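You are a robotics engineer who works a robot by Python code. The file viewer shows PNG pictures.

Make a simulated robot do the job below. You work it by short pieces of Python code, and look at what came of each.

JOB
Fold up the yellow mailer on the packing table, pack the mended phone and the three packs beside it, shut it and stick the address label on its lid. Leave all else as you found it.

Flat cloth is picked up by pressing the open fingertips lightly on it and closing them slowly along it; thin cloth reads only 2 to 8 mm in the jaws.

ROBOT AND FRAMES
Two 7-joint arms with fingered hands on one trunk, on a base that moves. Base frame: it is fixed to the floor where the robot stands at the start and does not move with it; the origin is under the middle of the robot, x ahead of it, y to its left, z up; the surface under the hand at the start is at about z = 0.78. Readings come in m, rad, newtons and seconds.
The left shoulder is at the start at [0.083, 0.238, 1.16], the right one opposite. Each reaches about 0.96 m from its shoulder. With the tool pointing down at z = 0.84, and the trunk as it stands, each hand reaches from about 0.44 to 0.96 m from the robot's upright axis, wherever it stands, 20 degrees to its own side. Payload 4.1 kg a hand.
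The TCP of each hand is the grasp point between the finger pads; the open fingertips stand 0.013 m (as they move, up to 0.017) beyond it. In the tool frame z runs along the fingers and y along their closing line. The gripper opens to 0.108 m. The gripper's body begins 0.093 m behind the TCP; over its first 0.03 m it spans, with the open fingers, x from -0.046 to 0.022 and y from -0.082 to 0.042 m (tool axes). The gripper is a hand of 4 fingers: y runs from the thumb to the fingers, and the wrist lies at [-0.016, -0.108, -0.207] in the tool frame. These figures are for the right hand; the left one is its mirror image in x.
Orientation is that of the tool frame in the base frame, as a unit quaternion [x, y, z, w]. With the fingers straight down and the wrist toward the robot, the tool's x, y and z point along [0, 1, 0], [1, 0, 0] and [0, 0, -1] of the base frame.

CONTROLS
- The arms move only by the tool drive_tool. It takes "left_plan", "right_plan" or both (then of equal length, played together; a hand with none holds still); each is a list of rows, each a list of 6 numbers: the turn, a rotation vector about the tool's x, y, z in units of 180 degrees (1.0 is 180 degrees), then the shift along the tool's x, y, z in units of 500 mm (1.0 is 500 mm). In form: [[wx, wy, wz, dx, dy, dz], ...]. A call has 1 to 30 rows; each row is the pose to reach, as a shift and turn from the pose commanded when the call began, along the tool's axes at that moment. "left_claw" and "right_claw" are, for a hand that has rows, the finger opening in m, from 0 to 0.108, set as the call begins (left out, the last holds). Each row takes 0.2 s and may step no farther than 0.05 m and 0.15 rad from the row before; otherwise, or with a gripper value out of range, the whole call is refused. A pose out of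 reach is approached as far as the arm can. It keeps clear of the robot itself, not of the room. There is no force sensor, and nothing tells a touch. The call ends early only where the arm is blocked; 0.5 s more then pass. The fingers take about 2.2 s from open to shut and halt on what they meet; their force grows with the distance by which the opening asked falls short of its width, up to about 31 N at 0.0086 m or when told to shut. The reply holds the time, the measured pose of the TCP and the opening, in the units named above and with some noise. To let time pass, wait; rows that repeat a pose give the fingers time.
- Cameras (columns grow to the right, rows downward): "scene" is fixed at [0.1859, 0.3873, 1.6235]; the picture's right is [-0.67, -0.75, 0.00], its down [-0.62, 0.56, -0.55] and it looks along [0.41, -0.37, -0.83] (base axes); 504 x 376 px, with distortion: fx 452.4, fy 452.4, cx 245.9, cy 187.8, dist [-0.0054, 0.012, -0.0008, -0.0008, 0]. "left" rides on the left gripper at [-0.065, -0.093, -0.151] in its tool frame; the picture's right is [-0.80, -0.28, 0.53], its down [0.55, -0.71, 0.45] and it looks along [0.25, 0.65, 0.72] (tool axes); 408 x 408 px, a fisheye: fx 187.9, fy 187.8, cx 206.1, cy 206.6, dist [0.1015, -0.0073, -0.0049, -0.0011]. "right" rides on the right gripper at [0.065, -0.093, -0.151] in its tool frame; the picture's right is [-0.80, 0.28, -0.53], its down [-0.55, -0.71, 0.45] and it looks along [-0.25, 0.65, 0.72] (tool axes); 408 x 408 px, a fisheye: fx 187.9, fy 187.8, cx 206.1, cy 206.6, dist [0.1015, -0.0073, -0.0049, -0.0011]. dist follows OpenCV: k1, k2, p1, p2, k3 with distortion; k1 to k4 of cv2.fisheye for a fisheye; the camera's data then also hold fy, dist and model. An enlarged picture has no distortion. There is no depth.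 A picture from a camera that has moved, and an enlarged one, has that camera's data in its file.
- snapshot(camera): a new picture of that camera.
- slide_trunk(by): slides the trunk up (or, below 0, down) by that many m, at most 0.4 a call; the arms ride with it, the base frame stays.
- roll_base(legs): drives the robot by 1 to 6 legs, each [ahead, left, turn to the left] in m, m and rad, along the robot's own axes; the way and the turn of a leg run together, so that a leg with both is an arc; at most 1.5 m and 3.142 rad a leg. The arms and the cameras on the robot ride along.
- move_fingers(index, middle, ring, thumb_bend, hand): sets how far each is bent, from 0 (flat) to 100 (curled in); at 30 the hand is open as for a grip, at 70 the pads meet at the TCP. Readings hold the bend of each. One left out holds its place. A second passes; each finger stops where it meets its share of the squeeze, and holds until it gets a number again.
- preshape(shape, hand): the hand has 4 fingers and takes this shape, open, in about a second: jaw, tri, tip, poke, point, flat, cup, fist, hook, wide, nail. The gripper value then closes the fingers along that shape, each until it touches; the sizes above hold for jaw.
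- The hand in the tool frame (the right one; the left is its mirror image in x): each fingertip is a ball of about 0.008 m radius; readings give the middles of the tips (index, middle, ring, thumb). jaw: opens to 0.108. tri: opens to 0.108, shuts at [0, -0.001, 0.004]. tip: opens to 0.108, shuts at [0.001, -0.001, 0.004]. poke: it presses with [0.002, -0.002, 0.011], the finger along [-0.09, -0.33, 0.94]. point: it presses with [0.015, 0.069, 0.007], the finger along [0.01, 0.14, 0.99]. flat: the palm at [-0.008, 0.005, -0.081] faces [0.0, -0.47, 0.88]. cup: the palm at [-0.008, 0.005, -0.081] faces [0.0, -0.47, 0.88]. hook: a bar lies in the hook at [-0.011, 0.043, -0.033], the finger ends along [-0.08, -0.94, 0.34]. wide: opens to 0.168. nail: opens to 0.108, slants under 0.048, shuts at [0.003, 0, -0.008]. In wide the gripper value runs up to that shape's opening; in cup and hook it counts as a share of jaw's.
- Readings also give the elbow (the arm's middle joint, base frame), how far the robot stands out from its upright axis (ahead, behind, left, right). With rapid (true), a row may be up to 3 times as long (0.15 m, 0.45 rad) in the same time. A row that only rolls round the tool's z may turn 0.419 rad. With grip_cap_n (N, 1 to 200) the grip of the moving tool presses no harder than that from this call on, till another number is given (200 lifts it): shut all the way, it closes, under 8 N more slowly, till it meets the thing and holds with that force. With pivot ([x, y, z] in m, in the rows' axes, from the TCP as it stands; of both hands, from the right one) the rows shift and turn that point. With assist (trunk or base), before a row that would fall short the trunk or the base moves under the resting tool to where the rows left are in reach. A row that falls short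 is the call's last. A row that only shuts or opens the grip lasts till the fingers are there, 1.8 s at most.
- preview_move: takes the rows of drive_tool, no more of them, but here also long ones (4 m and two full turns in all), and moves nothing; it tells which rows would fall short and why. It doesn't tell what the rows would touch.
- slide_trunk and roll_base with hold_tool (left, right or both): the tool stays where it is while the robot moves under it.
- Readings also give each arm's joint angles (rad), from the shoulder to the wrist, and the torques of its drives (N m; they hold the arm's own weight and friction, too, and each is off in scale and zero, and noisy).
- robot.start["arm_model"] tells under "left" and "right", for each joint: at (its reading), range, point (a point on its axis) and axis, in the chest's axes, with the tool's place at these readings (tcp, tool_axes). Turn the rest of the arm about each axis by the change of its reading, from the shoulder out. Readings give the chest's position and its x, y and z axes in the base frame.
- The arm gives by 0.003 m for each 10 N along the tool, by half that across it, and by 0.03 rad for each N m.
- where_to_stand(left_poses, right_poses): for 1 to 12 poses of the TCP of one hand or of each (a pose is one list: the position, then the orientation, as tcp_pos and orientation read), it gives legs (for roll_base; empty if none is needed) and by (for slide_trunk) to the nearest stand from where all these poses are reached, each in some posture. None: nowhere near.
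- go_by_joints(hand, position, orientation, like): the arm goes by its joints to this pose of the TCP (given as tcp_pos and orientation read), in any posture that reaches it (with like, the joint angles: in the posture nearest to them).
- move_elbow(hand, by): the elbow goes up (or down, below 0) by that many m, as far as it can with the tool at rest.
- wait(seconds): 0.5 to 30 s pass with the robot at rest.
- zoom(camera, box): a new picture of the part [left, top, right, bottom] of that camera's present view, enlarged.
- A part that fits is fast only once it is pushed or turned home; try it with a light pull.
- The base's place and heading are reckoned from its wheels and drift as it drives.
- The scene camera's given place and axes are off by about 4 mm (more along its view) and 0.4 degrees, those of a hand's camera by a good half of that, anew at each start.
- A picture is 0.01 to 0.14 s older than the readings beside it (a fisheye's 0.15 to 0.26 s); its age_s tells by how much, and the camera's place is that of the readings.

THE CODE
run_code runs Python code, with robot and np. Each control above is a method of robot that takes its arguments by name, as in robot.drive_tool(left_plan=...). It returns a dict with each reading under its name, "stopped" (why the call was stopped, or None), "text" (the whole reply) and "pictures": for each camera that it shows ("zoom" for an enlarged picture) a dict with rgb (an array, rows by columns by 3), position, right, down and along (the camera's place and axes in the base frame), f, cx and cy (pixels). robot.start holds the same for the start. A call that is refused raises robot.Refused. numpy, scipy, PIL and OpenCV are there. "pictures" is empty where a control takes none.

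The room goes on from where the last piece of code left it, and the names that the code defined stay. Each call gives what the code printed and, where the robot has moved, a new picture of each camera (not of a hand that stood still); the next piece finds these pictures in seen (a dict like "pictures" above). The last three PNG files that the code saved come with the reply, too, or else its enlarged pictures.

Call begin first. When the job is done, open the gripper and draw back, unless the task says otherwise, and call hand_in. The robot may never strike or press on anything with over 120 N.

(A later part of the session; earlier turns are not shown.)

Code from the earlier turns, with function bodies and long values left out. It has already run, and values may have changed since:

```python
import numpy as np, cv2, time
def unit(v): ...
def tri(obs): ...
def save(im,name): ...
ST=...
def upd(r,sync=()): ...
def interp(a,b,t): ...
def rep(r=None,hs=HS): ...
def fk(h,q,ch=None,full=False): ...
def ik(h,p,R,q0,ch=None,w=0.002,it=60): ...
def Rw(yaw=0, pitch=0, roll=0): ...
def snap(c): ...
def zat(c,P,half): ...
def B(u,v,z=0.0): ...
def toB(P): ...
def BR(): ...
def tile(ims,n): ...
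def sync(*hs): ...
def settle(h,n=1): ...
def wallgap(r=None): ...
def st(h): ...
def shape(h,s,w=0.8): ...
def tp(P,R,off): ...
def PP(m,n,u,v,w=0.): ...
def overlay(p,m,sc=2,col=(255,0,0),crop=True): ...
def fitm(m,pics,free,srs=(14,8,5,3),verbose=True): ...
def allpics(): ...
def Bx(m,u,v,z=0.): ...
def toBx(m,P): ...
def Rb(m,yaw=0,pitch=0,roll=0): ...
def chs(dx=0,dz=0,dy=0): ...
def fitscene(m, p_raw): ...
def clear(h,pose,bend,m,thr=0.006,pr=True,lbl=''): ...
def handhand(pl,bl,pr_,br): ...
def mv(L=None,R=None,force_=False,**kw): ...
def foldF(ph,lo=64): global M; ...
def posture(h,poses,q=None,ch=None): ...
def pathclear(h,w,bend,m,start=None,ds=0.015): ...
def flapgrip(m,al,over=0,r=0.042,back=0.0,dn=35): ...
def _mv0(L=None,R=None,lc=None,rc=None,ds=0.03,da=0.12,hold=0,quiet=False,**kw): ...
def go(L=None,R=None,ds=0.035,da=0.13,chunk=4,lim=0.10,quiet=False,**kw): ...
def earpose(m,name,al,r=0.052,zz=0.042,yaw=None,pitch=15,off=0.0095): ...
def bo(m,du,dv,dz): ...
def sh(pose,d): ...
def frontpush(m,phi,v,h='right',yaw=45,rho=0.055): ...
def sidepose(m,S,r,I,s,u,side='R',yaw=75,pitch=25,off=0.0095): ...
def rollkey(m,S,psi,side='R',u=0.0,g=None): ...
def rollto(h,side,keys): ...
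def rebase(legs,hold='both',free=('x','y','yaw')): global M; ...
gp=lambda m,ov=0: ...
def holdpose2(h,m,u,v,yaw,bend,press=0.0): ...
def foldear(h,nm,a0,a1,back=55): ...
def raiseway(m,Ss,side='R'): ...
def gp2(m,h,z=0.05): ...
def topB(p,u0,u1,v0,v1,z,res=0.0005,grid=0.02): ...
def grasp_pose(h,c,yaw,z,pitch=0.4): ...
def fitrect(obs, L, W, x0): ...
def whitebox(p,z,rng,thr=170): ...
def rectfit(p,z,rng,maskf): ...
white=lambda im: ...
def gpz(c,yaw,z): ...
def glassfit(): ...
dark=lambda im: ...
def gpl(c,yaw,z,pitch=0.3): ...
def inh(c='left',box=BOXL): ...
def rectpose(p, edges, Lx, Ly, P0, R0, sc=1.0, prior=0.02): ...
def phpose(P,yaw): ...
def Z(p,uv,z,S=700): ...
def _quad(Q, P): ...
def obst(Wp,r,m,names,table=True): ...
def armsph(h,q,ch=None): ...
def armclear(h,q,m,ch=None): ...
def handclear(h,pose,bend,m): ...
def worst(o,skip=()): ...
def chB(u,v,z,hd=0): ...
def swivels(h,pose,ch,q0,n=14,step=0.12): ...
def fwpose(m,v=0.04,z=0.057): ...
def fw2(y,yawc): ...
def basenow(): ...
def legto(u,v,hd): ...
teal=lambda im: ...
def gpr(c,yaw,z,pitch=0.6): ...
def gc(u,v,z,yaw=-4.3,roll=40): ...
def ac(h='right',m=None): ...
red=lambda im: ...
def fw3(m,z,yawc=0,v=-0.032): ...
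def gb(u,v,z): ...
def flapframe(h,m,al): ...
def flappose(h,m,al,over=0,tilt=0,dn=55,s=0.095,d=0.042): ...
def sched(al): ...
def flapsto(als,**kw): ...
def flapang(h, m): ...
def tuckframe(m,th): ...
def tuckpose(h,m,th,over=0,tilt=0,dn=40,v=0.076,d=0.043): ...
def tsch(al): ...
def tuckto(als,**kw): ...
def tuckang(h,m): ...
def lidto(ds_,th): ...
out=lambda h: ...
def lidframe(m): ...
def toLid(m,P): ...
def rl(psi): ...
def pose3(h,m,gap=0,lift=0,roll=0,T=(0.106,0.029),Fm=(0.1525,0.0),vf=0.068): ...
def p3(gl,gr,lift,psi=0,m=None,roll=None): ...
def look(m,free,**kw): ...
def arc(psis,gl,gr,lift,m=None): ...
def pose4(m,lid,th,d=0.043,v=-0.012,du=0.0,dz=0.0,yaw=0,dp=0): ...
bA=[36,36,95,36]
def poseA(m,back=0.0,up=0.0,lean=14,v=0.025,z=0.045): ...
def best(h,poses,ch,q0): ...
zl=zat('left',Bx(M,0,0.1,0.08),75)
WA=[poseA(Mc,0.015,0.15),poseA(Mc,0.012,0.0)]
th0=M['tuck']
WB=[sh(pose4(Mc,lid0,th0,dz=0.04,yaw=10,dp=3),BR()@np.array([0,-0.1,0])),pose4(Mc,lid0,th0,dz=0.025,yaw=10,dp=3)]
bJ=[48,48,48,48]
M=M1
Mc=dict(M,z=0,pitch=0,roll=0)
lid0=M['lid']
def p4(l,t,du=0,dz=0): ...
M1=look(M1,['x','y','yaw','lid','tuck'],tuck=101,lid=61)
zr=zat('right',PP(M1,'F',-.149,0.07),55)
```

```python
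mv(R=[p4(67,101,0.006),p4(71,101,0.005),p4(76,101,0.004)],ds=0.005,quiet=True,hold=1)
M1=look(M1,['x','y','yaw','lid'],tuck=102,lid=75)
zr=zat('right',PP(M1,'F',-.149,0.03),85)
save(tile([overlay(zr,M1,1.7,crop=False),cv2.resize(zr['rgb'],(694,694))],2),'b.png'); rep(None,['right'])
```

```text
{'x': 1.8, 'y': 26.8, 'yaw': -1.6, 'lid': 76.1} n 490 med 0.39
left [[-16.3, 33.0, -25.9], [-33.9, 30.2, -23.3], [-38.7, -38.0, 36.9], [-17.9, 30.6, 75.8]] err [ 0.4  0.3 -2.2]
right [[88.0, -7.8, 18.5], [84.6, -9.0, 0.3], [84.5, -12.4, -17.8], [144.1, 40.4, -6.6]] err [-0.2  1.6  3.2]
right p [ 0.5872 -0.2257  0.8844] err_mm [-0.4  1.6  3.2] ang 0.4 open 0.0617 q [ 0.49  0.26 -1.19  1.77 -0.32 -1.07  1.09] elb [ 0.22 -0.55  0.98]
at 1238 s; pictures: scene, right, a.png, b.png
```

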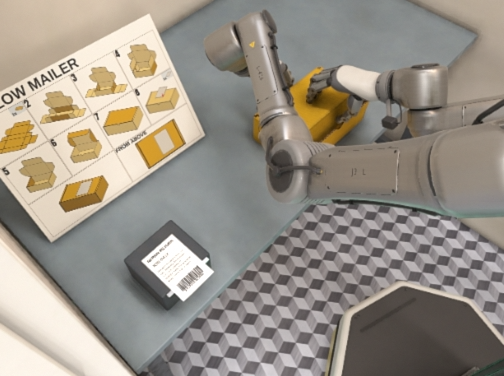

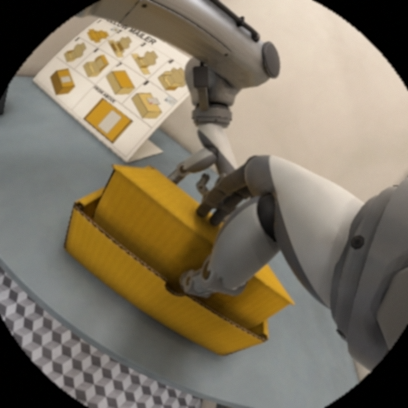

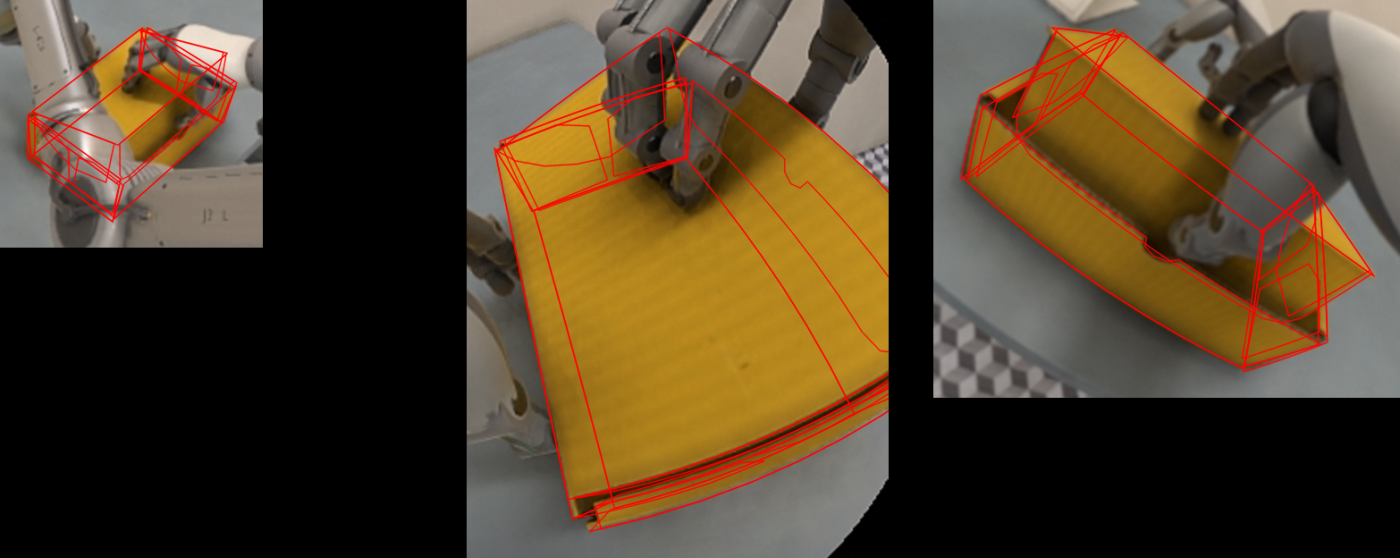

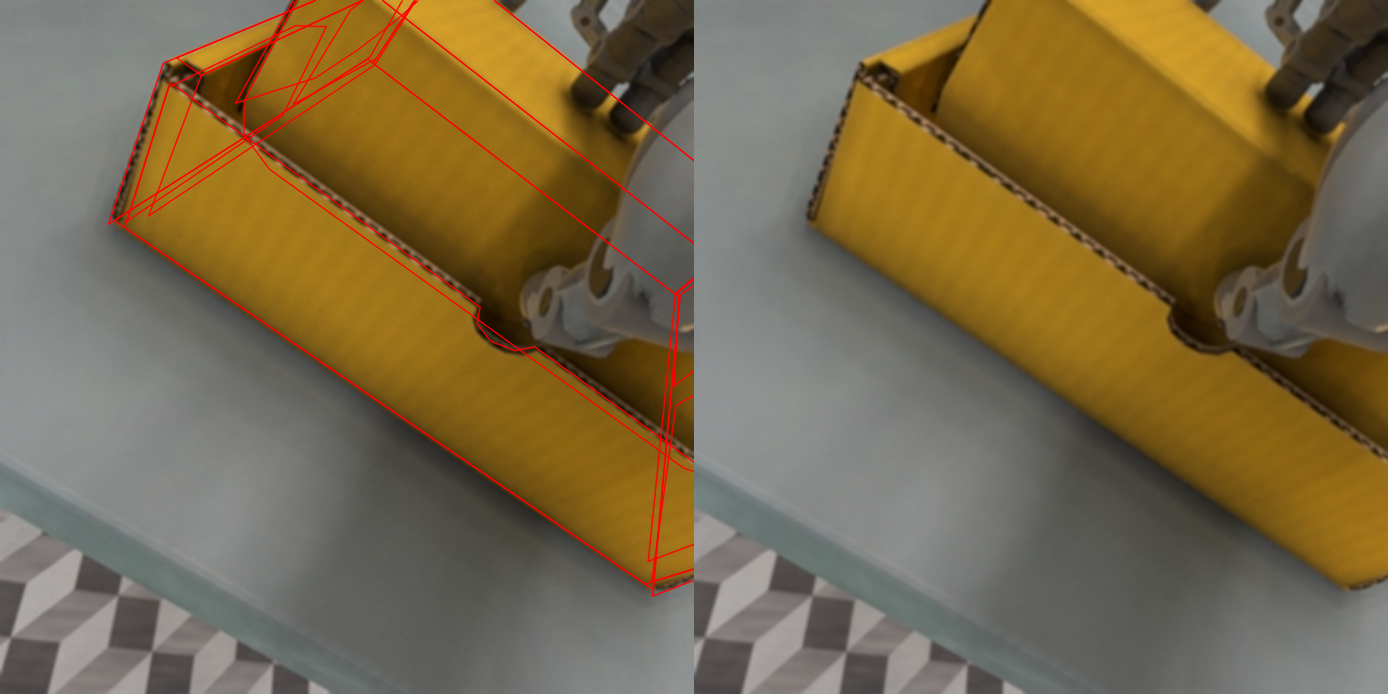

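```python
FMID=np.array([-0.001,0.038,0.0041])
def p5(lid,s,pitch,press=0.0,v=0.006,yaw=10):
    O,es,en,ev=lidframe(dict(M1,lid=lid)); return tp(O+es*s-en*(0.0095-press)+ev*v,Rb(M1,yaw,pitch),FMID)
print(toLid(M1,ST.cmd['right'][0]+ST.cmd['right'][1]@FMID))
W=[p5(76,0.094,12,0.004),p5(76,0.104,2,0.004),p5(76,0.112,-4,0.004)]
for w in W: print(clear('right',w,bJ,dict(M1,tuck=92),thr=0.008,pr=False))
mv(R=W,ds=0.005,da=0.06,quiet=True,hold=1)
M2=look(M1,['x','y','yaw','lid'],tuck=95)
mv(R=[p5(80,0.112,-3,0.004),p5(85,0.114,-2,0.004),p5(90,0.116,-1,0.004)],ds=0.005,quiet=True,hold=1)
M2=look(M2,['x','y','yaw','lid'],tuck=88,lid=89)
```

```text
[ 0.0843 -0.005   0.0071]
{'lid:iT': -5, 'lid:mT': -4, 'lid:rT': 1, 'tuck:tT': 5}
{'lid:iT': -5, 'lid:mT': -3, 'lid:rT': 1}
{'lid:iT': -5, 'lid:mT': -3, 'lid:rT': 2}
{'x': 0.5, 'y': 26.0, 'yaw': -1.4, 'lid': 78.6} n 486 med 0.58
left [[-16.1, 32.3, -25.6], [-33.6, 31.5, -22.9], [-41.2, -32.3, 37.2], [-17.2, 30.6, 80.6]] err [ 0.3  0.5 -2.4]
right [[112.7, -11.2, 16.6], [109.6, -10.9, -1.7], [108.2, -16.6, -18.7], [183.9, 4.2, -8.6]] err [-0.6  0.7  0.5]
{'x': 0.1, 'y': 25.8, 'yaw': -1.3, 'lid': 90.5} n 457 med 0.58
left [[-9.3, 34.8, -25.5], [-26.6, 37.6, -22.9], [-47.3, -23.3, 37.2], [-11.0, 33.3, 80.7]] err [ 0.2  0.6 -2.3]
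right [[116.2, -7.5, 17.1], [114.3, -8.1, -1.3], [110.8, -12.2, -17.2], [188.8, -3.1, -8.5]] err [-0.2  0.8  0.6]
at 1242 s; pictures: scene, right, a.png
```

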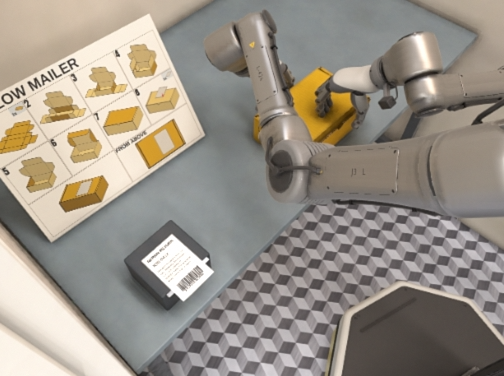

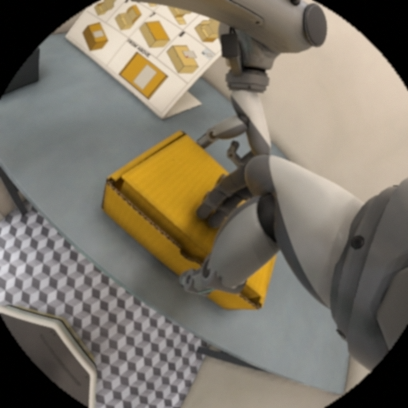

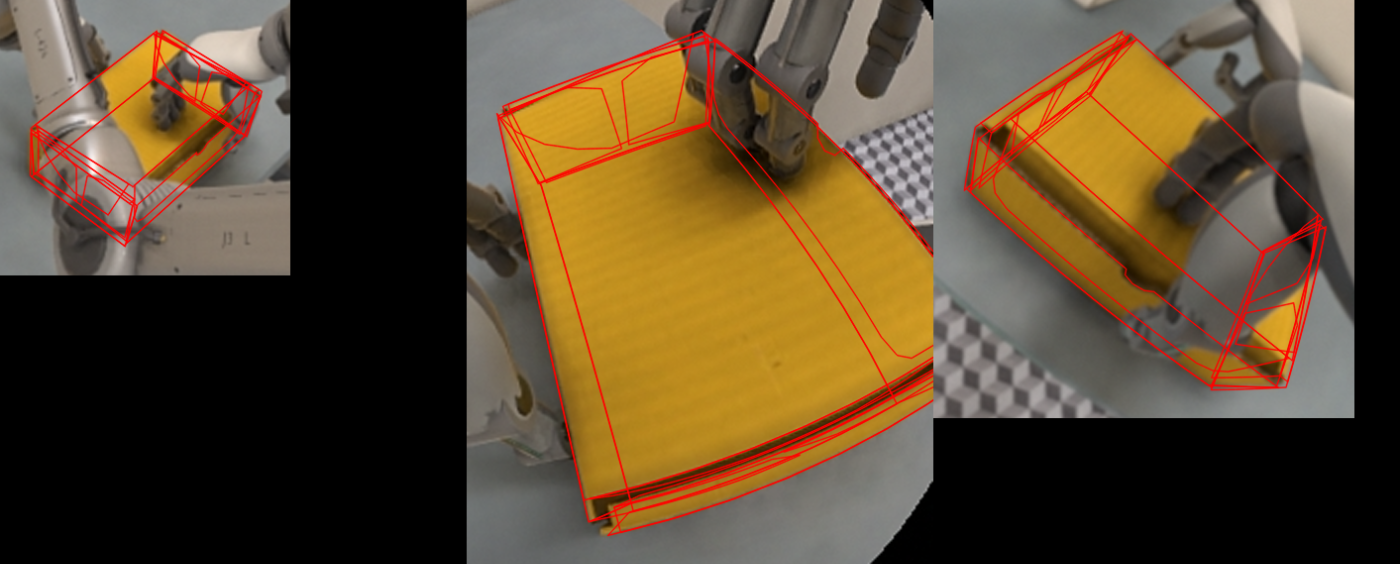

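```python
mv(R=[p5(93,0.118,0,0.004),p5(96,0.118,0,0.004),p5(98.5,0.118,0,0.004)],ds=0.003,quiet=True,hold=2)
st('right')
M2=look(M2,['x','y','yaw','lid'],tuck=84,lid=96)
p=ST.cmd['right']
mv(R=[sh(p,np.array([0,0,0.012])),sh(p,np.array([0,0,0.04]))],ds=0.004,quiet=True,hold=3)
M3=look(M2,['x','y','yaw','lid'],lid=93)
zr=zat('right',PP(M3,'F',-.149,0.03),85)
save(tile([overlay(zr,M3,1.7,crop=False),cv2.resize(zr['rgb'],(694,694))],2),'b.png')
```

```text
right tcpB [-72.4  31.7  87.8] err [1.4 2.4 6.5] ang 1.2 tips [[-38.3, 46.2, 84.7], [-34.5, 27.2, 84.9], [-31.1, 11.2, 88.7], [-109.3, 21.3, 83.8]] bend [49.0, 48.0, 48.0, 48.0] op 0.0595
{'x': 0.1, 'y': 26.3, 'yaw': -1.4, 'lid': 90.8} n 462 med 0.71
left [[-7.7, 34.2, -24.4], [-25.0, 37.0, -21.8], [-45.8, -23.7, 38.4], [-9.2, 32.7, 81.8]] err [-1.2  2.1 -1.5]
right [[119.1, 3.1, 19.0], [114.9, 2.5, 0.1], [111.3, -1.6, -15.8], [189.2, 9.5, -7.7]] err [1.4 2.4 6.5]
{'x': 0.0, 'y': 27.3, 'yaw': -1.7, 'lid': 91.3} n 431 med 0.56
left [[-7.9, 34.5, -25.0], [-25.2, 37.5, -22.3], [-46.4, -23.1, 37.7], [-9.2, 32.9, 81.2]] err [-0.8  2.1 -1.7]
right [[121.8, -30.7, 17.8], [118.1, -32.2, -0.7], [115.6, -36.7, -18.1], [193.7, -27.8, -9.9]] err [-0.6  1.5  1.5]
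at 1248 s; pictures: scene, right, a.png, b.png
```

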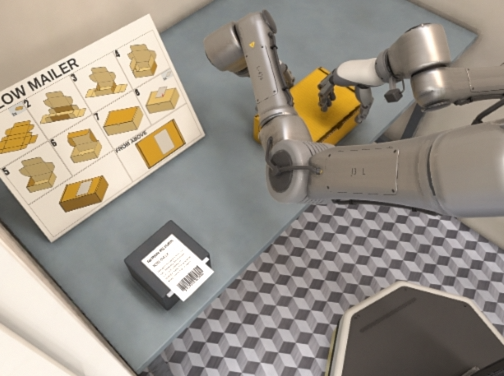

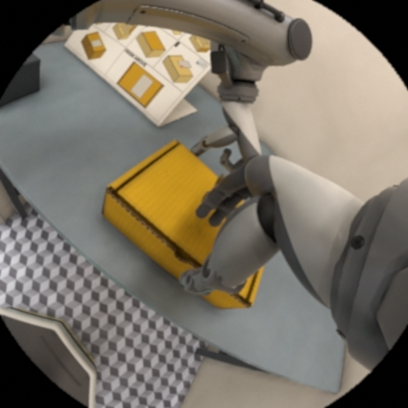

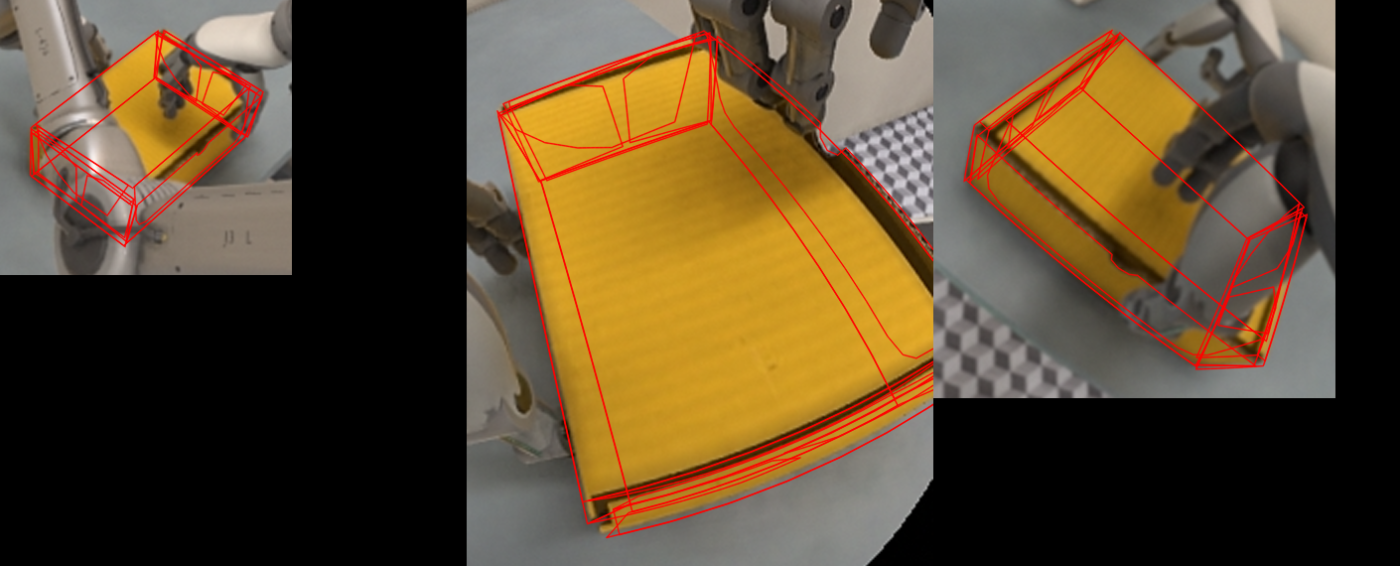

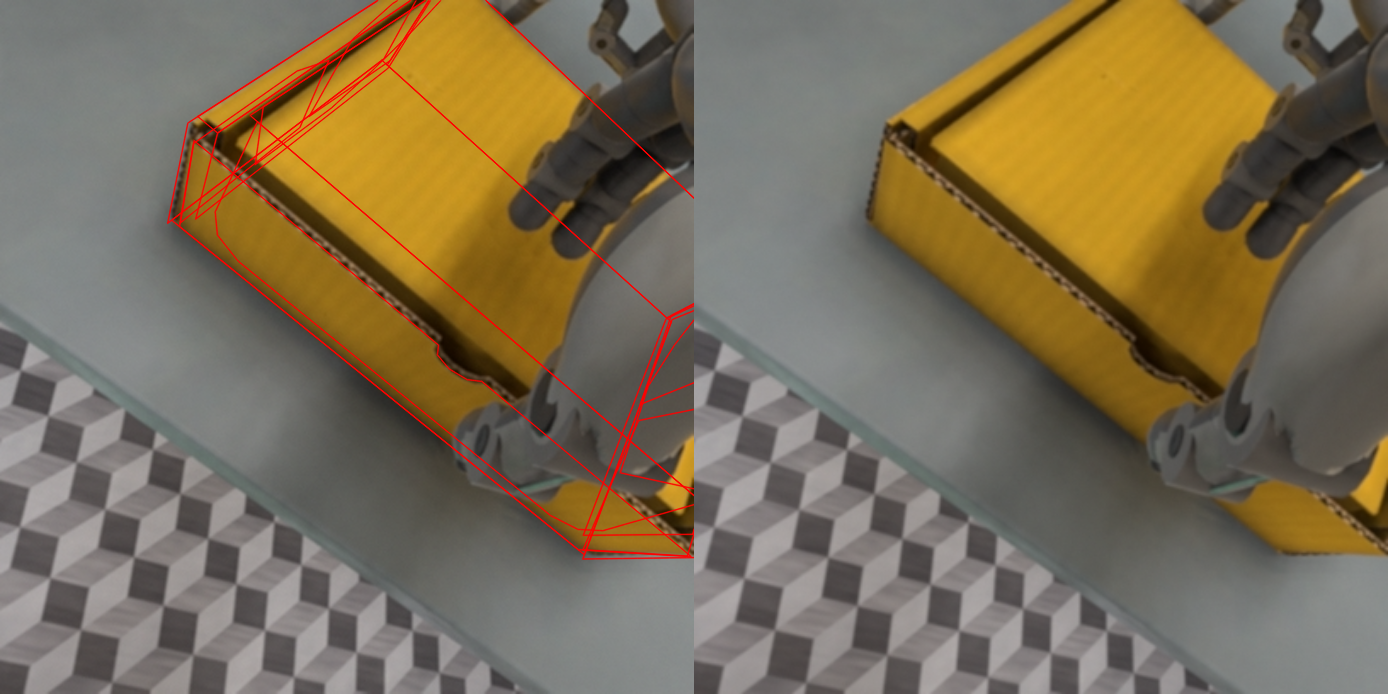

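```python
go(L=[poseA(Mc,0.015,0.0),poseA(Mc,0.018,0.08),(B(0.04,0.17,0.17),Rw(-60,8,-10))],chunk=3,ds=0.025)
go(R=[sh(ST.cmd['right'],np.array([0,0,0.02])),(B(-0.01,-0.15,0.15),Rw(40,10,15))],chunk=3)
upd(robot.wait(seconds=3))
zl=zat('left',Bx(M3,0,0.02,0.06),95); zr=zat('right',Bx(M3,0,-0.02,0.06),95); zs=zat('scene',Bx(M3,0,0,0.05),75)
save(tile([cv2.resize(z['rgb'],(700,700)) for z in (zl,zr)],2),'a.png'); save(cv2.resize(zs['rgb'],None,fx=1.6,fy=1.6),'b.png')
```

```text
left p [ 0.6469 -0.0806  0.9451] err_mm [-1.   0.5 -4.9] ang 0.1 open 0.0889 q [ 0.24  0.41  0.05  2.    0.96 -1.54 -0.3 ] elb [0.3  0.13 0.98]
wallgap {'left': 0.198, 'right': 0.266}
right p [ 0.6228 -0.4026  0.9284] err_mm [-2.6  1.6 -1.6] ang 0.1 open 0.0603 q [ 0.76  0.72 -0.9   1.73  1.36 -0.83 -0.1 ] elb [ 0.26 -0.71  1.12]
wallgap {'left': 0.198, 'right': 0.102}
at 1258 s; pictures: scene, right, left, a.png, b.png
```

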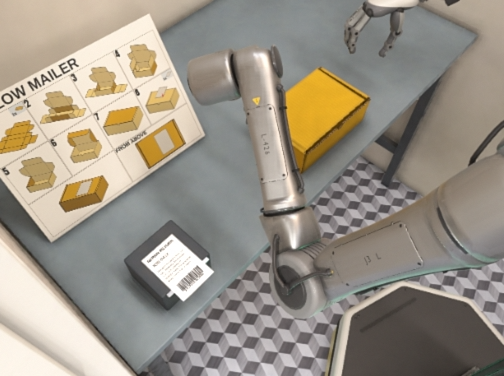

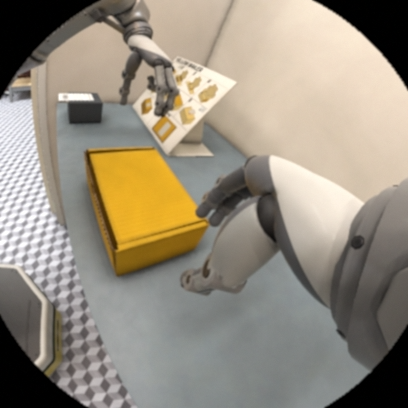

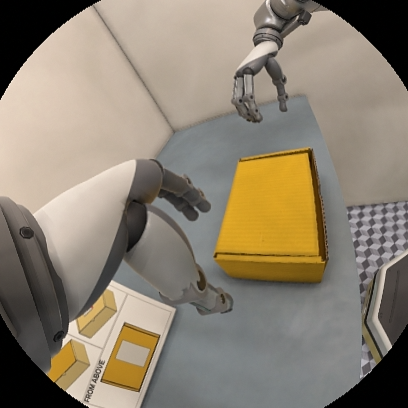

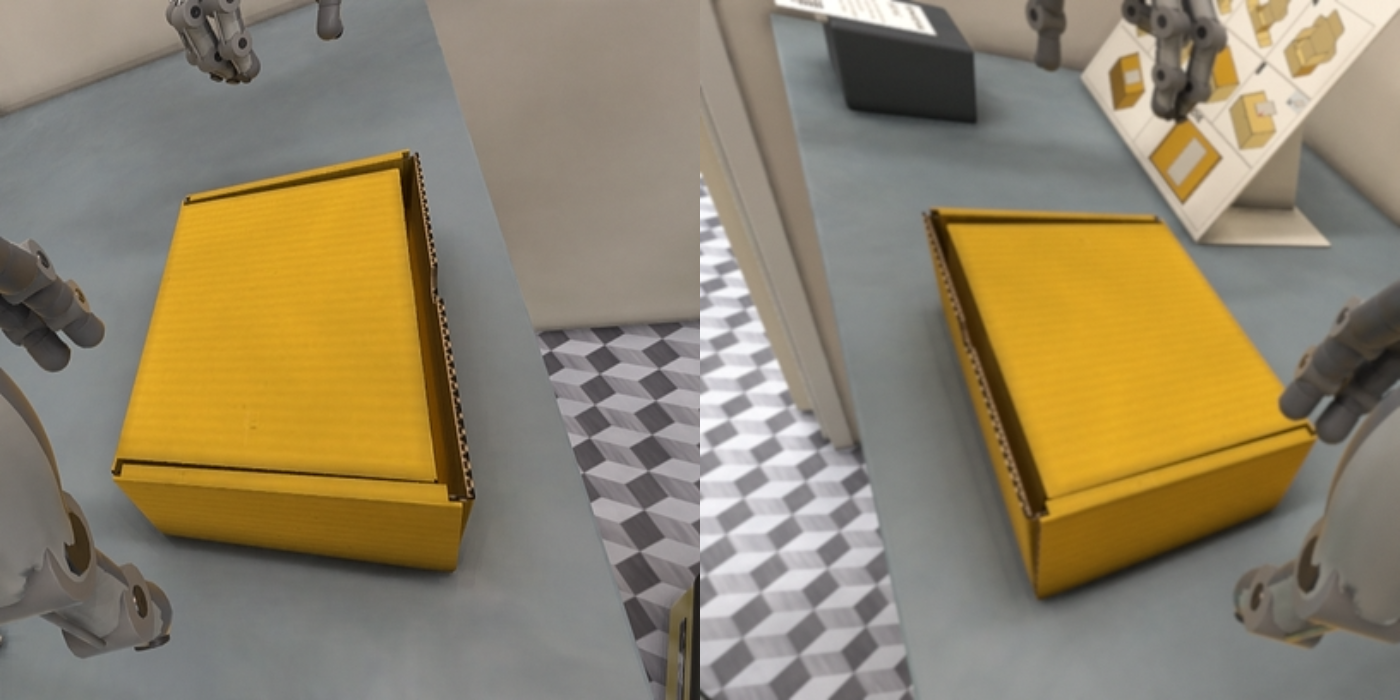

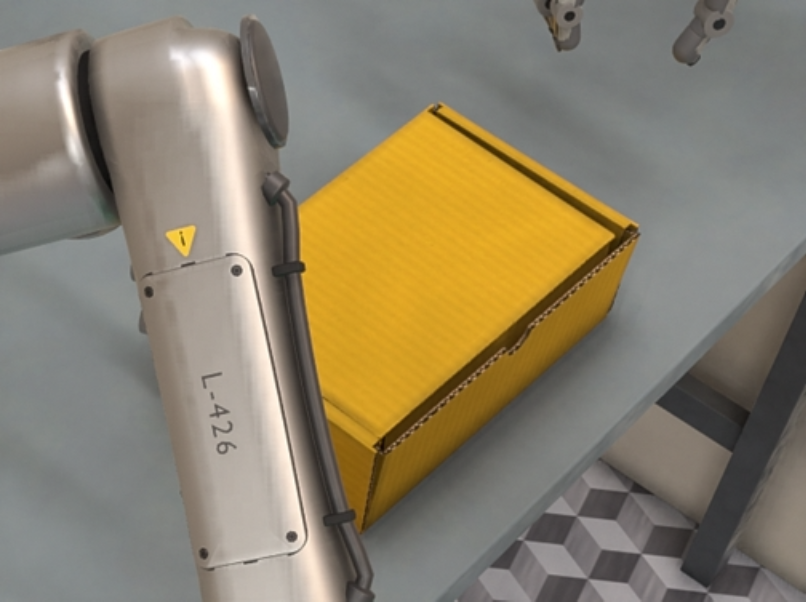

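```python
s_=408/700
for nm,a,b in (('FL',(436,481),(247,224)),('FR',(399,169),(346,498)),('RL',(118,460),(460,223)),('wallFL',(473,498),(225,213)),('wallFR',(416,153),(334,515))):
    X,e=tri([(zl,np.array(a)*s_),(zr,np.array(b)*s_)]); print(nm,toBx(M3,X).round(4),e)
upd(robot.move_elbow(hand='right',by=-0.08))
W=[(B(0.03,0.24,0.17),Rw(-20,10,0)),(B(0.03,0.36,0.2),Rw(25,20,0))]
print(posture('left',[interp(ST.cmd['left'],W[0],t) for t in (0.3,0.6,1)]+[interp(W[0],W[1],t) for t in (0.3,0.6,1)]))
r=upd(robot.roll_base(legs=[legto(-0.62,0.06,0)],hold_tool='both')); print(r['stopped'],basenow()); sync('left','right'); print(wallgap())
go(L=W,chunk=3,lim=0.12)
pl=snap('left')
O=B(0.168,0.208,0); ex=unit(B(0.168,0.208,0)-B(0.195,0.635,0)); ey=unit(B(0.325,0.203,0.266)-O)
z1=zat('left',O-ex*0.12+ey*0.09,55); z2=zat('left',O-ex*0.33+ey*0.06,45)
save(tile([cv2.resize(z['rgb'],(700,700)) for z in (z1,z2)],2),'a.png')
```

```text
FL [-0.0659  0.1058  0.0735] [0.0009, 0.0009]
FR [-0.0662 -0.1067  0.0731] [0.0008, 0.0008]
RL [0.0761 0.1071 0.077 ] [0.0005, 0.0005]
wallFL [-0.0764  0.1131  0.0764] [0.0015, 0.0015]
wallFR [-0.0747 -0.1152  0.0768] [0.0023, 0.0023]
{'err': 0.0, 'mg': 0.28, 'j': 4, 'q4max': 2.24, 'q4min': 2.09, 'wr': 0.49, 'gap': 0.21, 'qend': [0.04, 0.03, 0.11, 2.19, -0.53, -1.38, 0.53]}
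None [-0.6202  0.0656  0.715 ]
{'left': 0.223, 'right': 0.127}
left p [0.6194 0.1095 0.9801] err_mm [-2.3  2.2  0.1] ang 0.1 open 0.0889 q [ 0.27  0.22 -0.26  1.93 -0.39 -1.39  0.75] elb [0.18 0.08 0.96]
wallgap {'left': 0.23, 'right': 0.128}
at 1268 s; pictures: scene, right, left, a.png
```

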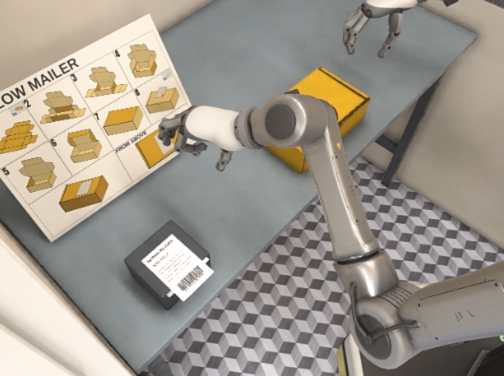

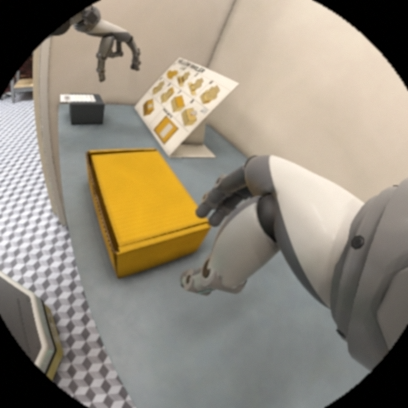

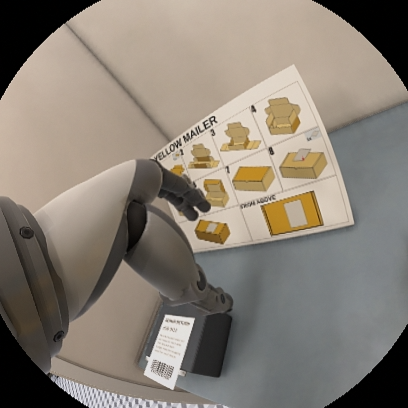

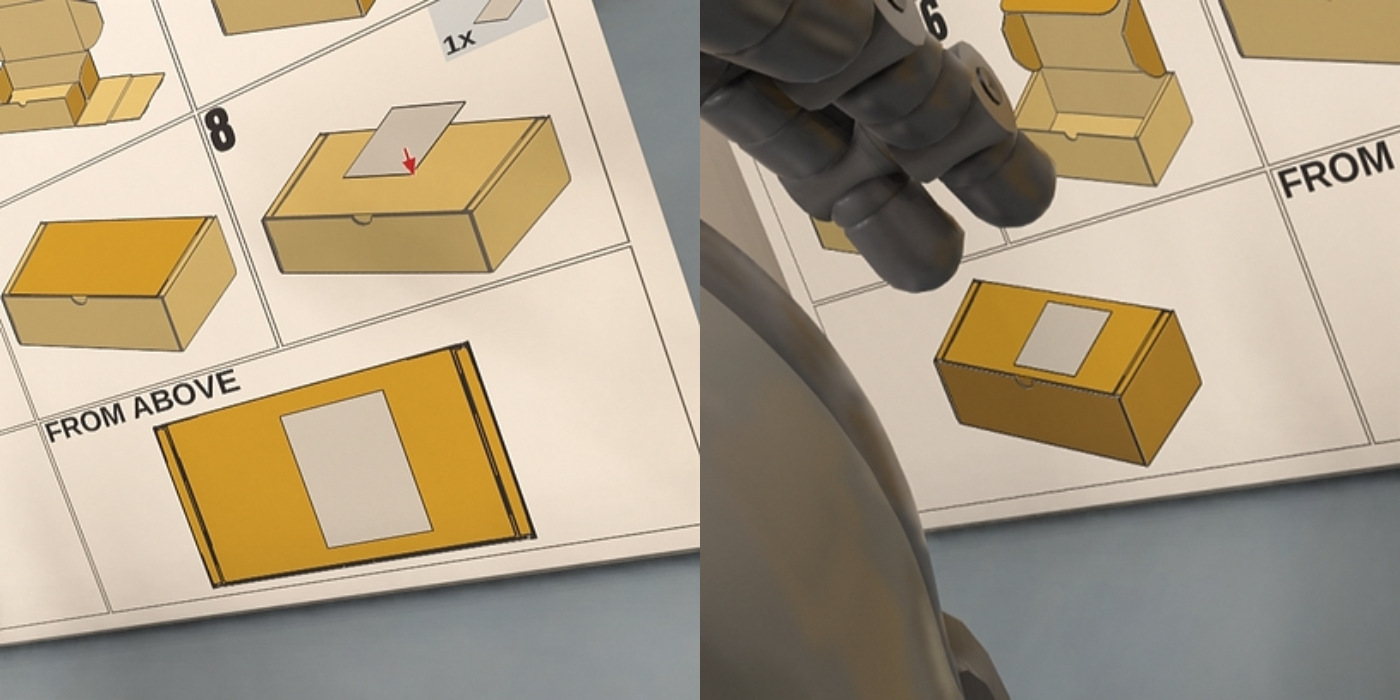

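```python
Pd=B(-0.05,0.51,0.06)
a=zat('left',Pd,52); b=zat('right',Pd,34); c_=zat('scene',Pd,52)
save(tile([cv2.resize(a['rgb'],(720,720)),cv2.resize(b['rgb'],(720,720))],2),'a.png'); save(cv2.resize(c_['rgb'],None,fx=2,fy=2),'b.png')
```

```text
at 1268 s; pictures: a.png, b.png
```

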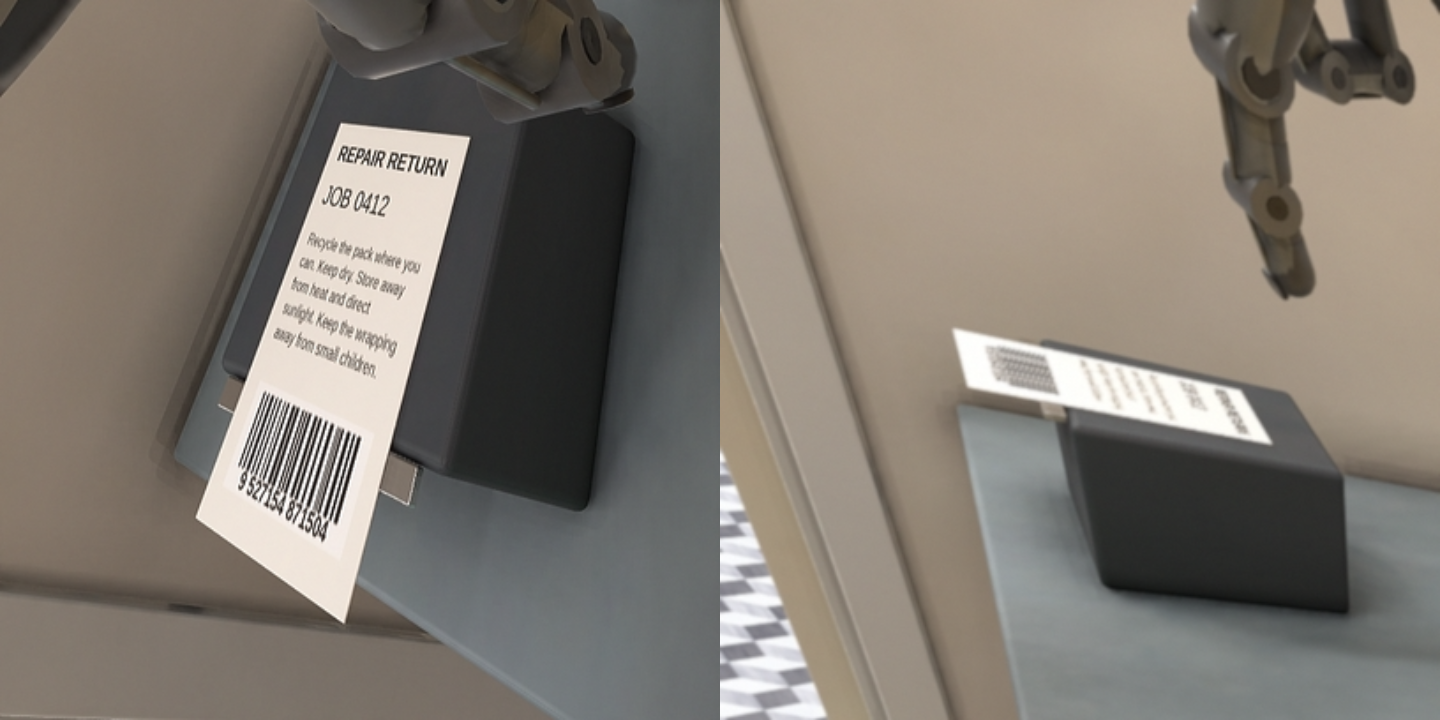

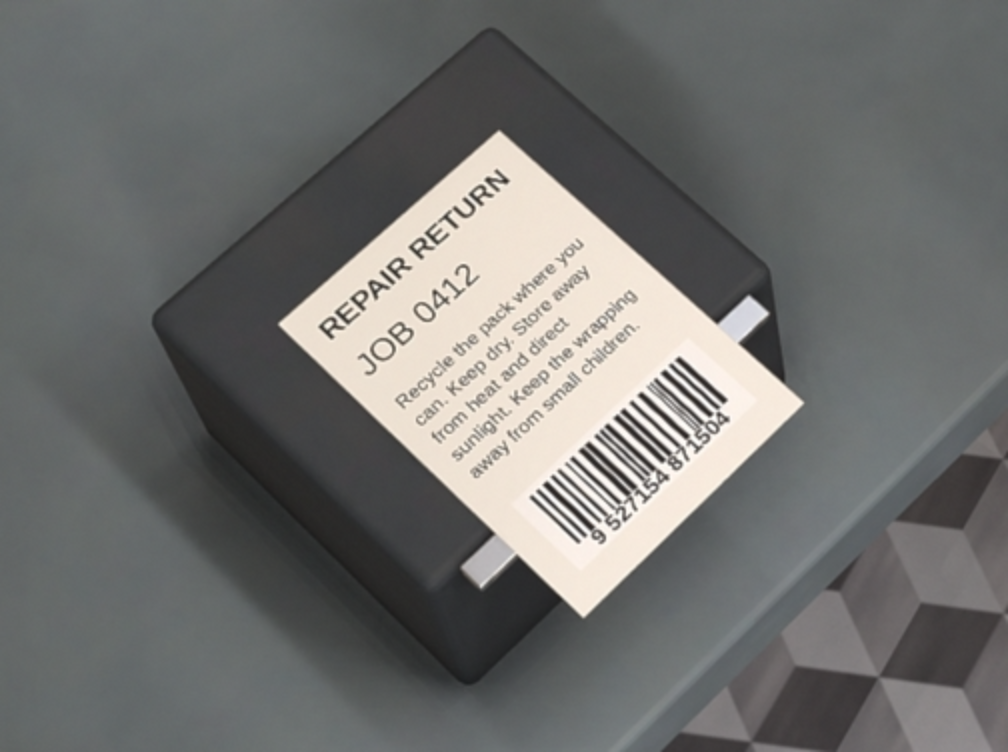

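```python
s_=408/720
pics=allpics(); Mx=fitm(dict(M3,lid=97,tuck=84),pics[1:],['x','y','yaw']); M=Mx; fitscene(M,robot.snapshot(camera='scene')['pictures']['scene']); c_=zat('scene',Pd,52)
LC={}
for nm,ua,ub,uc in (('TL',(339,123),(521,390),(278,323)),('TR',(470,136),(552,444),(499,130)),('BR',(346,623),(247,388),(804,404)),('BL',(196,517),(232,327),(583,618))):
    X,e=tri([(a,np.array(ua)*s_),(b,np.array(ub)*s_)]); LC[nm]=X; print(nm,toB(X).round(4),e)
for nm,ua,ub in (('barR front',(411,505),(338,421)),('disp FRbot',(582,511),(385,587)),('disp BRbot',(635,140),(628,611))):
    X,e=tri([(a,np.array(ua)*s_),(b,np.array(ub)*s_)]); print(nm,toB(X).round(4),e)
print(np.linalg.norm(LC['TL']-LC['TR']),np.linalg.norm(LC['BL']-LC['BR']),np.linalg.norm(LC['TL']-LC['BL']),np.linalg.norm(LC['TR']-LC['BR']))
save(cv2.resize(c_['rgb'],None,fx=2,fy=2),'b.png')
```

```text
{'x': 0.9, 'y': 29.9, 'yaw': -1.8} n 330 med 0.57
{'x': 1.1, 'y': 25.1, 'yaw': -1.6} n 185 med 0.32
[-0.0063  0.0003  0.005  -0.0024 -0.0152 -0.0071]
TL [-0.0075  0.556   0.0715] [0.0014, 0.0014]
TR [-0.0065  0.4787  0.0719] [0.0008, 0.0008]
BR [-0.1208  0.4757  0.0718] [0.0005, 0.0005]
BL [-0.1216  0.55    0.0735] [0.0007, 0.0007]
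barR front [-0.094   0.4648  0.0693] [0.0029, 0.0029]
disp FRbot [-0.0875  0.4579 -0.0025] [0.0013, 0.0013]
disp BRbot [ 0.019   0.4567 -0.0008] [0.0019, 0.0019]
0.07729025368207157 0.07427765723791861 0.11432250242436452 0.11431249143703148
at 1268 s; pictures: b.png
```

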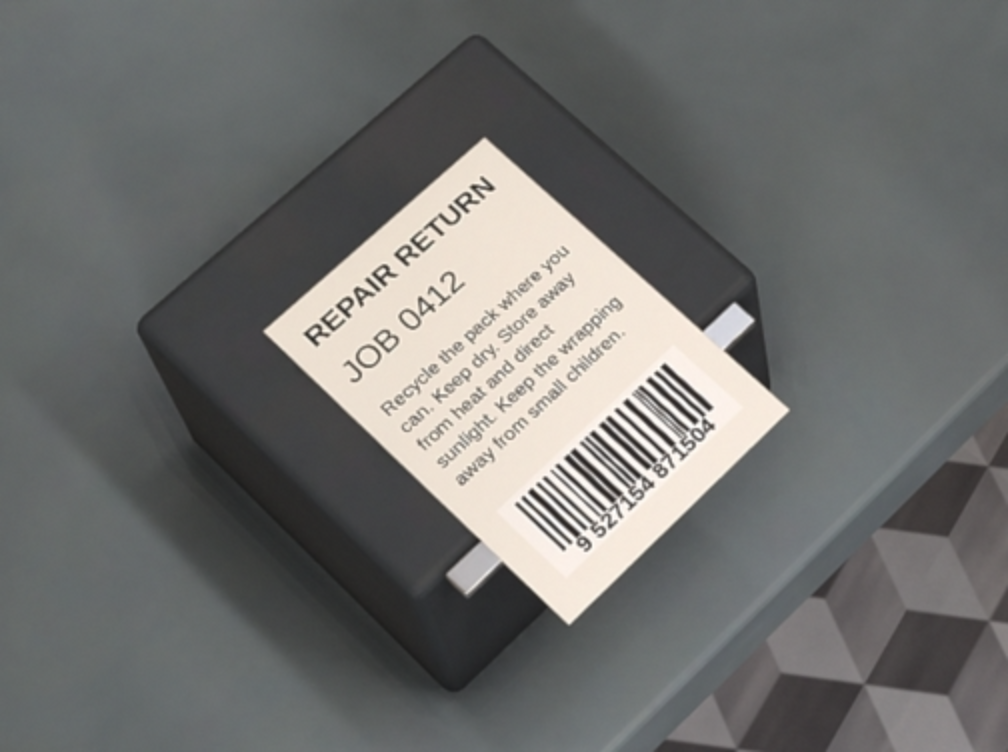

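```python
Mc=dict(M,z=0,pitch=0,roll=0)
def labgrip(back=0.0,up=0.0,pitch=88): return tp(B(-0.1065-back,0.5135,0.0715+up),Rw(1.0,pitch),[0,0,0.0035])
bO=[61,61,95,61]
print(clear('left',labgrip(),bO,Mc,thr=0.03,pr=False))
PLc=tp(Bx(M,-0.036,0,0.104),Rb(M,0,75),[0,0,0.0035]); print(clear('left',PLc,[70,70,100,70],Mc,thr=0.02,pr=False))
W=[(B(-0.04,0.40,0.17),Rw(15,45)),(B(-0.13,0.47,0.13),Rw(5,75)),labgrip(0.05,0.01),labgrip()]
D=[ST.cmd['left']]
for a_,b_ in zip([D[0]]+W,W): D+=[interp(a_,b_,t) for t in np.linspace(0.2,1,5)]
D2=[labgrip(0.03,0.05)]+[interp(labgrip(0.03,0.06),sh(PLc,np.array([0,0,0.03])),t) for t in np.linspace(0,1,12)]+[PLc]
for dx,dz in ((0,0),(0,-0.08),(-0.05,-0.08),(-0.05,-0.15),(0,-0.15)):
    ch=chs(dx=dx,dz=dz); p1=posture('left',D,ch=ch); print(dx,dz,p1); print('     ',posture('left',D2,q=np.array(p1['qend']),ch=ch))
```

```text
{}
{'F:tB': 10, 'F:tM': 6, 'F:tT': 15, 'lid:tM': 10, 'lid:tT': 11, 'tuck:tM': 10, 'tuck:tT': 11}
0 0 {'err': 0.0002, 'mg': 0.25, 'j': 2, 'q4max': 1.98, 'q4min': 1.07, 'wr': 0.46, 'gap': 0.2, 'qend': [-0.1, 0.19, 0.15, 1.07, -0.01, 1.19, 0.26]}
      {'err': 0.0002, 'mg': 0.42, 'j': 2, 'q4max': 1.73, 'q4min': 1.36, 'wr': 0.34, 'gap': 0.24, 'qend': [0.11, 0.05, -0.91, 1.51, 1.18, 0.97, -1.24]}
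0 -0.08 {'err': 0.0001, 'mg': 0.05, 'j': 7, 'q4max': 2.16, 'q4min': 1.25, 'wr': 0.46, 'gap': -0.03, 'qend': [0.17, 1.05, -1.15, 1.25, -1.74, -1.62, 2.96]}
      {'err': 0.0002, 'mg': 0.13, 'j': 7, 'q4max': 1.73, 'q4min': 1.39, 'wr': 0.34, 'gap': -0.04, 'qend': [0.45, 0.27, -1.27, 1.39, -1.54, -1.34, 2.0]}
-0.05 -0.08 {'err': 0.0002, 'mg': 0.41, 'j': 2, 'q4max': 2.03, 'q4min': 1.3, 'wr': 0.49, 'gap': 0.19, 'qend': [-0.06, 0.14, 0.26, 1.3, -0.16, 0.94, 0.37]}
      {'err': 0.0001, 'mg': 0.25, 'j': 2, 'q4max': 1.89, 'q4min': 1.54, 'wr': 0.39, 'gap': 0.25, 'qend': [0.13, -0.02, -0.72, 1.68, 1.29, 0.72, -1.45]}
-0.05 -0.15 {'err': 0.0001, 'mg': 0.35, 'j': 4, 'q4max': 2.16, 'q4min': 1.53, 'wr': 0.49, 'gap': 0.1, 'qend': [-0.08, 0.1, 0.33, 1.53, -0.29, 0.76, 0.51]}
      {'err': 0.0001, 'mg': 0.04, 'j': 2, 'q4max': 2.06, 'q4min': 1.74, 'wr': 0.39, 'gap': 0.25, 'qend': [0.08, -0.1, -0.6, 1.88, 1.49, 0.53, -1.76]}
0 -0.15 {'err': 0.0001, 'mg': 0.21, 'j': 4, 'q4max': 2.3, 'q4min': 1.63, 'wr': 0.46, 'gap': 0.11, 'qend': [-0.2, 0.08, 0.33, 1.63, -0.29, 0.78, 0.54]}
      {'err': 0.0001, 'mg': 0.05, 'j': 2, 'q4max': 2.16, 'q4min': 1.83, 'wr': 0.34, 'gap': 0.26, 'qend': [-0.06, -0.1, -0.66, 1.99, 1.43, 0.51, -1.78]}
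at 1268 s; pictures: none, as the robot has not moved
```

```python
mv(lc=0.026,grip_cap_n=12,hold=1,quiet=True)
print([worst(handclear('left',p,bO,Mc)) for p in D[1:16:2]])
for w in W[:3]:
    go(L=w,chunk=3,lim=0.12,ds=0.03,da=0.11); print(ac('left'))
settle('left'); st('left')
a=zat('left',B(-0.11,0.513,0.07),70); b=zat('right',B(-0.11,0.513,0.07),34); c_=zat('scene',B(-0.11,0.513,0.07),52)
save(tile([cv2.resize(a['rgb'],(600,600)),cv2.resize(b['rgb'],(600,600))],2),'a.png')
```

```text
[(134, 'disp', 'tT'), (111, 'disp', 'tT'), (89, 'disp', 'tT'), (59, 'disp', 'tT'), (38, 'disp', 'tT'), (31, 'disp', 'tT'), (31, 'disp', 'tT'), (40, 'disp', 'tT')]
left p [0.5477 0.1421 0.9525] err_mm [-0.9  0.9  2.5] ang 0.1 open 0.0252 q [-0.16  0.26 -0.2   1.95 -0.8  -0.58  1.02] elb [0.01 0.09 0.94]
wallgap {'left': 0.213, 'right': 0.128}
(187, 'disp', 'wrist')
Traceback (most recent call last):
  File "code219", line 4, in <module>
    go(L=w,chunk=3,lim=0.12,ds=0.03,da=0.11); print(ac('left'))
    ~~^^^^^^^^^^^^^^^^^^^^^^^^^^^^^^^^^^^^^^
Halt: posture left {'err': 0.0, 'mg': 0.15, 'j': 7, 'q4max': 1.71, 'q4min': 1.52, 'wr': 0.46, 'gap': 0.04, 'qend': [-0.26, 0.78, -0.4, 1.52, -2.14, -0.98, 2.86]}
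at 1275 s; pictures: scene, left
```

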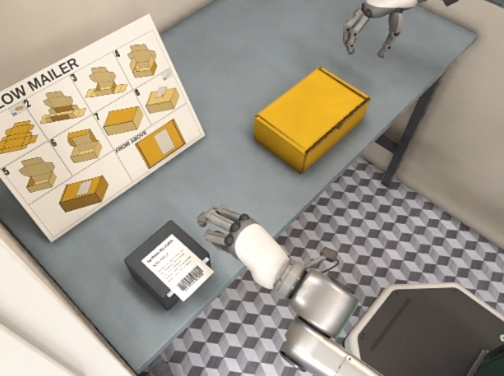

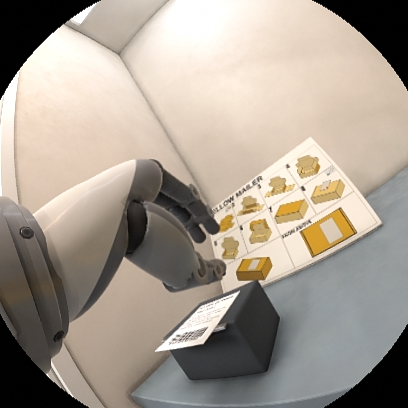

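```python
qn=np.array(ST.last['left_joint angles']); print(qn); st('left')
PT_=(B(-0.15,0.45,0.13),Rw(3,84))
qt,e=ik('left',PT_[0],PT_[1],np.array([-0.15,0.15,0.1,1.3,0.0,0.9,0.2])); print(qt.round(2),e)
for t in np.linspace(0,1,9):
    q=qn+(qt-qn)*t; p,R=fk('left',q)[:2]; print(toB(p).round(3),worst(handclear('left',(p,R),bO,Mc)),worst(armclear('left',q,Mc)))
```

```text
[-0.335  0.333  0.089  1.822 -2.41  -0.188  2.782]
left tcpB [-88.1 435.  151.8] err [-3.1  0.   1.8] ang 0.2 tips [[-72.4, 428.1, 168.3], [-75.6, 446.4, 168.0], [-147.5, 451.9, 174.9], [-95.6, 433.9, 131.3]] bend [60.0, 60.0, 95.0, 61.0] op 0.0253
[-0.34  0.06  0.09  1.57 -0.06  0.87  0.19] 6.737888337903257e-07
[-0.091  0.436  0.153] (55, 'disp', 'tT') (179, 'lwall', 'elbow')
[-0.096  0.436  0.12 ] (25, 'disp', 'tT') (180, 'disp', 'wrist')
[-0.103  0.424  0.094] (19, 'disp', 'tT') (180, 'disp', 'wrist')
[-0.111  0.406  0.08 ] (30, 'disp', 'mT') (180, 'disp', 'wrist')
[-0.116  0.39   0.08 ] (41, 'disp', 'rM') (181, 'disp', 'wrist')
[-0.121  0.383  0.09 ] (50, 'disp', 'rM') (166, 'lwall', 'wrist')
[-0.125  0.389  0.107] (56, 'disp', 'tT') (153, 'lwall', 'wrist')
[-0.134  0.412  0.123] (46, 'disp', 'tT') (149, 'lwall', 'wrist')
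[-0.15  0.45  0.13] (46, 'disp', 'tT') (154, 'lwall', 'wrist')
at 1275 s; pictures: none, as the robot has not moved
```

```python
S0=(B(-0.11,0.39,0.20),ST.cmd['left'][1])
print(posture('left',[interp(ST.cmd['left'],S0,t) for t in (0.3,0.6,1)]))
go(L=S0,chunk=2,force_=True)
qn=np.array(ST.last['left_joint angles'])
PT_=(B(-0.14,0.40,0.20),Rw(5,80))
qt,e=ik('left',PT_[0],PT_[1],np.array([-0.2,0.15,0.0,1.8,0.0,0.6,0.2])); print(qt.round(2),e)
for t in np.linspace(0,1,9):
    q=qn+(qt-qn)*t; p,R=fk('left',q)[:2]; print(toB(p).round(3),worst(handclear('left',(p,R),bO,Mc)),worst(armclear('left',q,Mc)))
```

```text
{'err': 0.0, 'mg': 0.42, 'j': 7, 'q4max': 2.0, 'q4min': 1.85, 'wr': 0.41, 'gap': 0.19, 'qend': [-0.38, 0.17, 0.1, 2.0, -2.24, -0.06, 2.47]}
left p [0.4802 0.1285 0.98  ] err_mm [0.5 3.2 0. ] ang 0.2 open 0.0253 q [-0.39  0.17  0.13  2.02 -2.38 -0.02  2.62] elb [-0.08  0.05  0.96]
wallgap {'left': 0.238, 'right': 0.126}
[-0.42 -0.02 -0.    1.92 -0.07  0.52  0.09] 7.419938826905954e-07
[-0.112  0.394  0.202] (117, 'disp', 'tT') (223, 'disp', 'wrist')
[-0.116  0.385  0.193] (114, 'disp', 'tT') (226, 'disp', 'wrist')
[-0.12   0.375  0.188] (117, 'disp', 'tT') (228, 'disp', 'wrist')
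[-0.123  0.365  0.188] (122, 'disp', 'tT') (227, 'disp', 'wrist')
[-0.126  0.359  0.191] (128, 'disp', 'tT') (225, 'disp', 'wrist')
[-0.129  0.358  0.197] (133, 'disp', 'tT') (218, 'lwall', 'wrist')
[-0.131  0.365  0.203] (133, 'disp', 'tT') (208, 'lwall', 'wrist')
[-0.135  0.379  0.205] (126, 'disp', 'tT') (206, 'lwall', 'wrist')
[-0.14  0.4   0.2 ] (113, 'disp', 'tT') (210, 'table', 'wrist')
at 1277 s; pictures: scene, left
```

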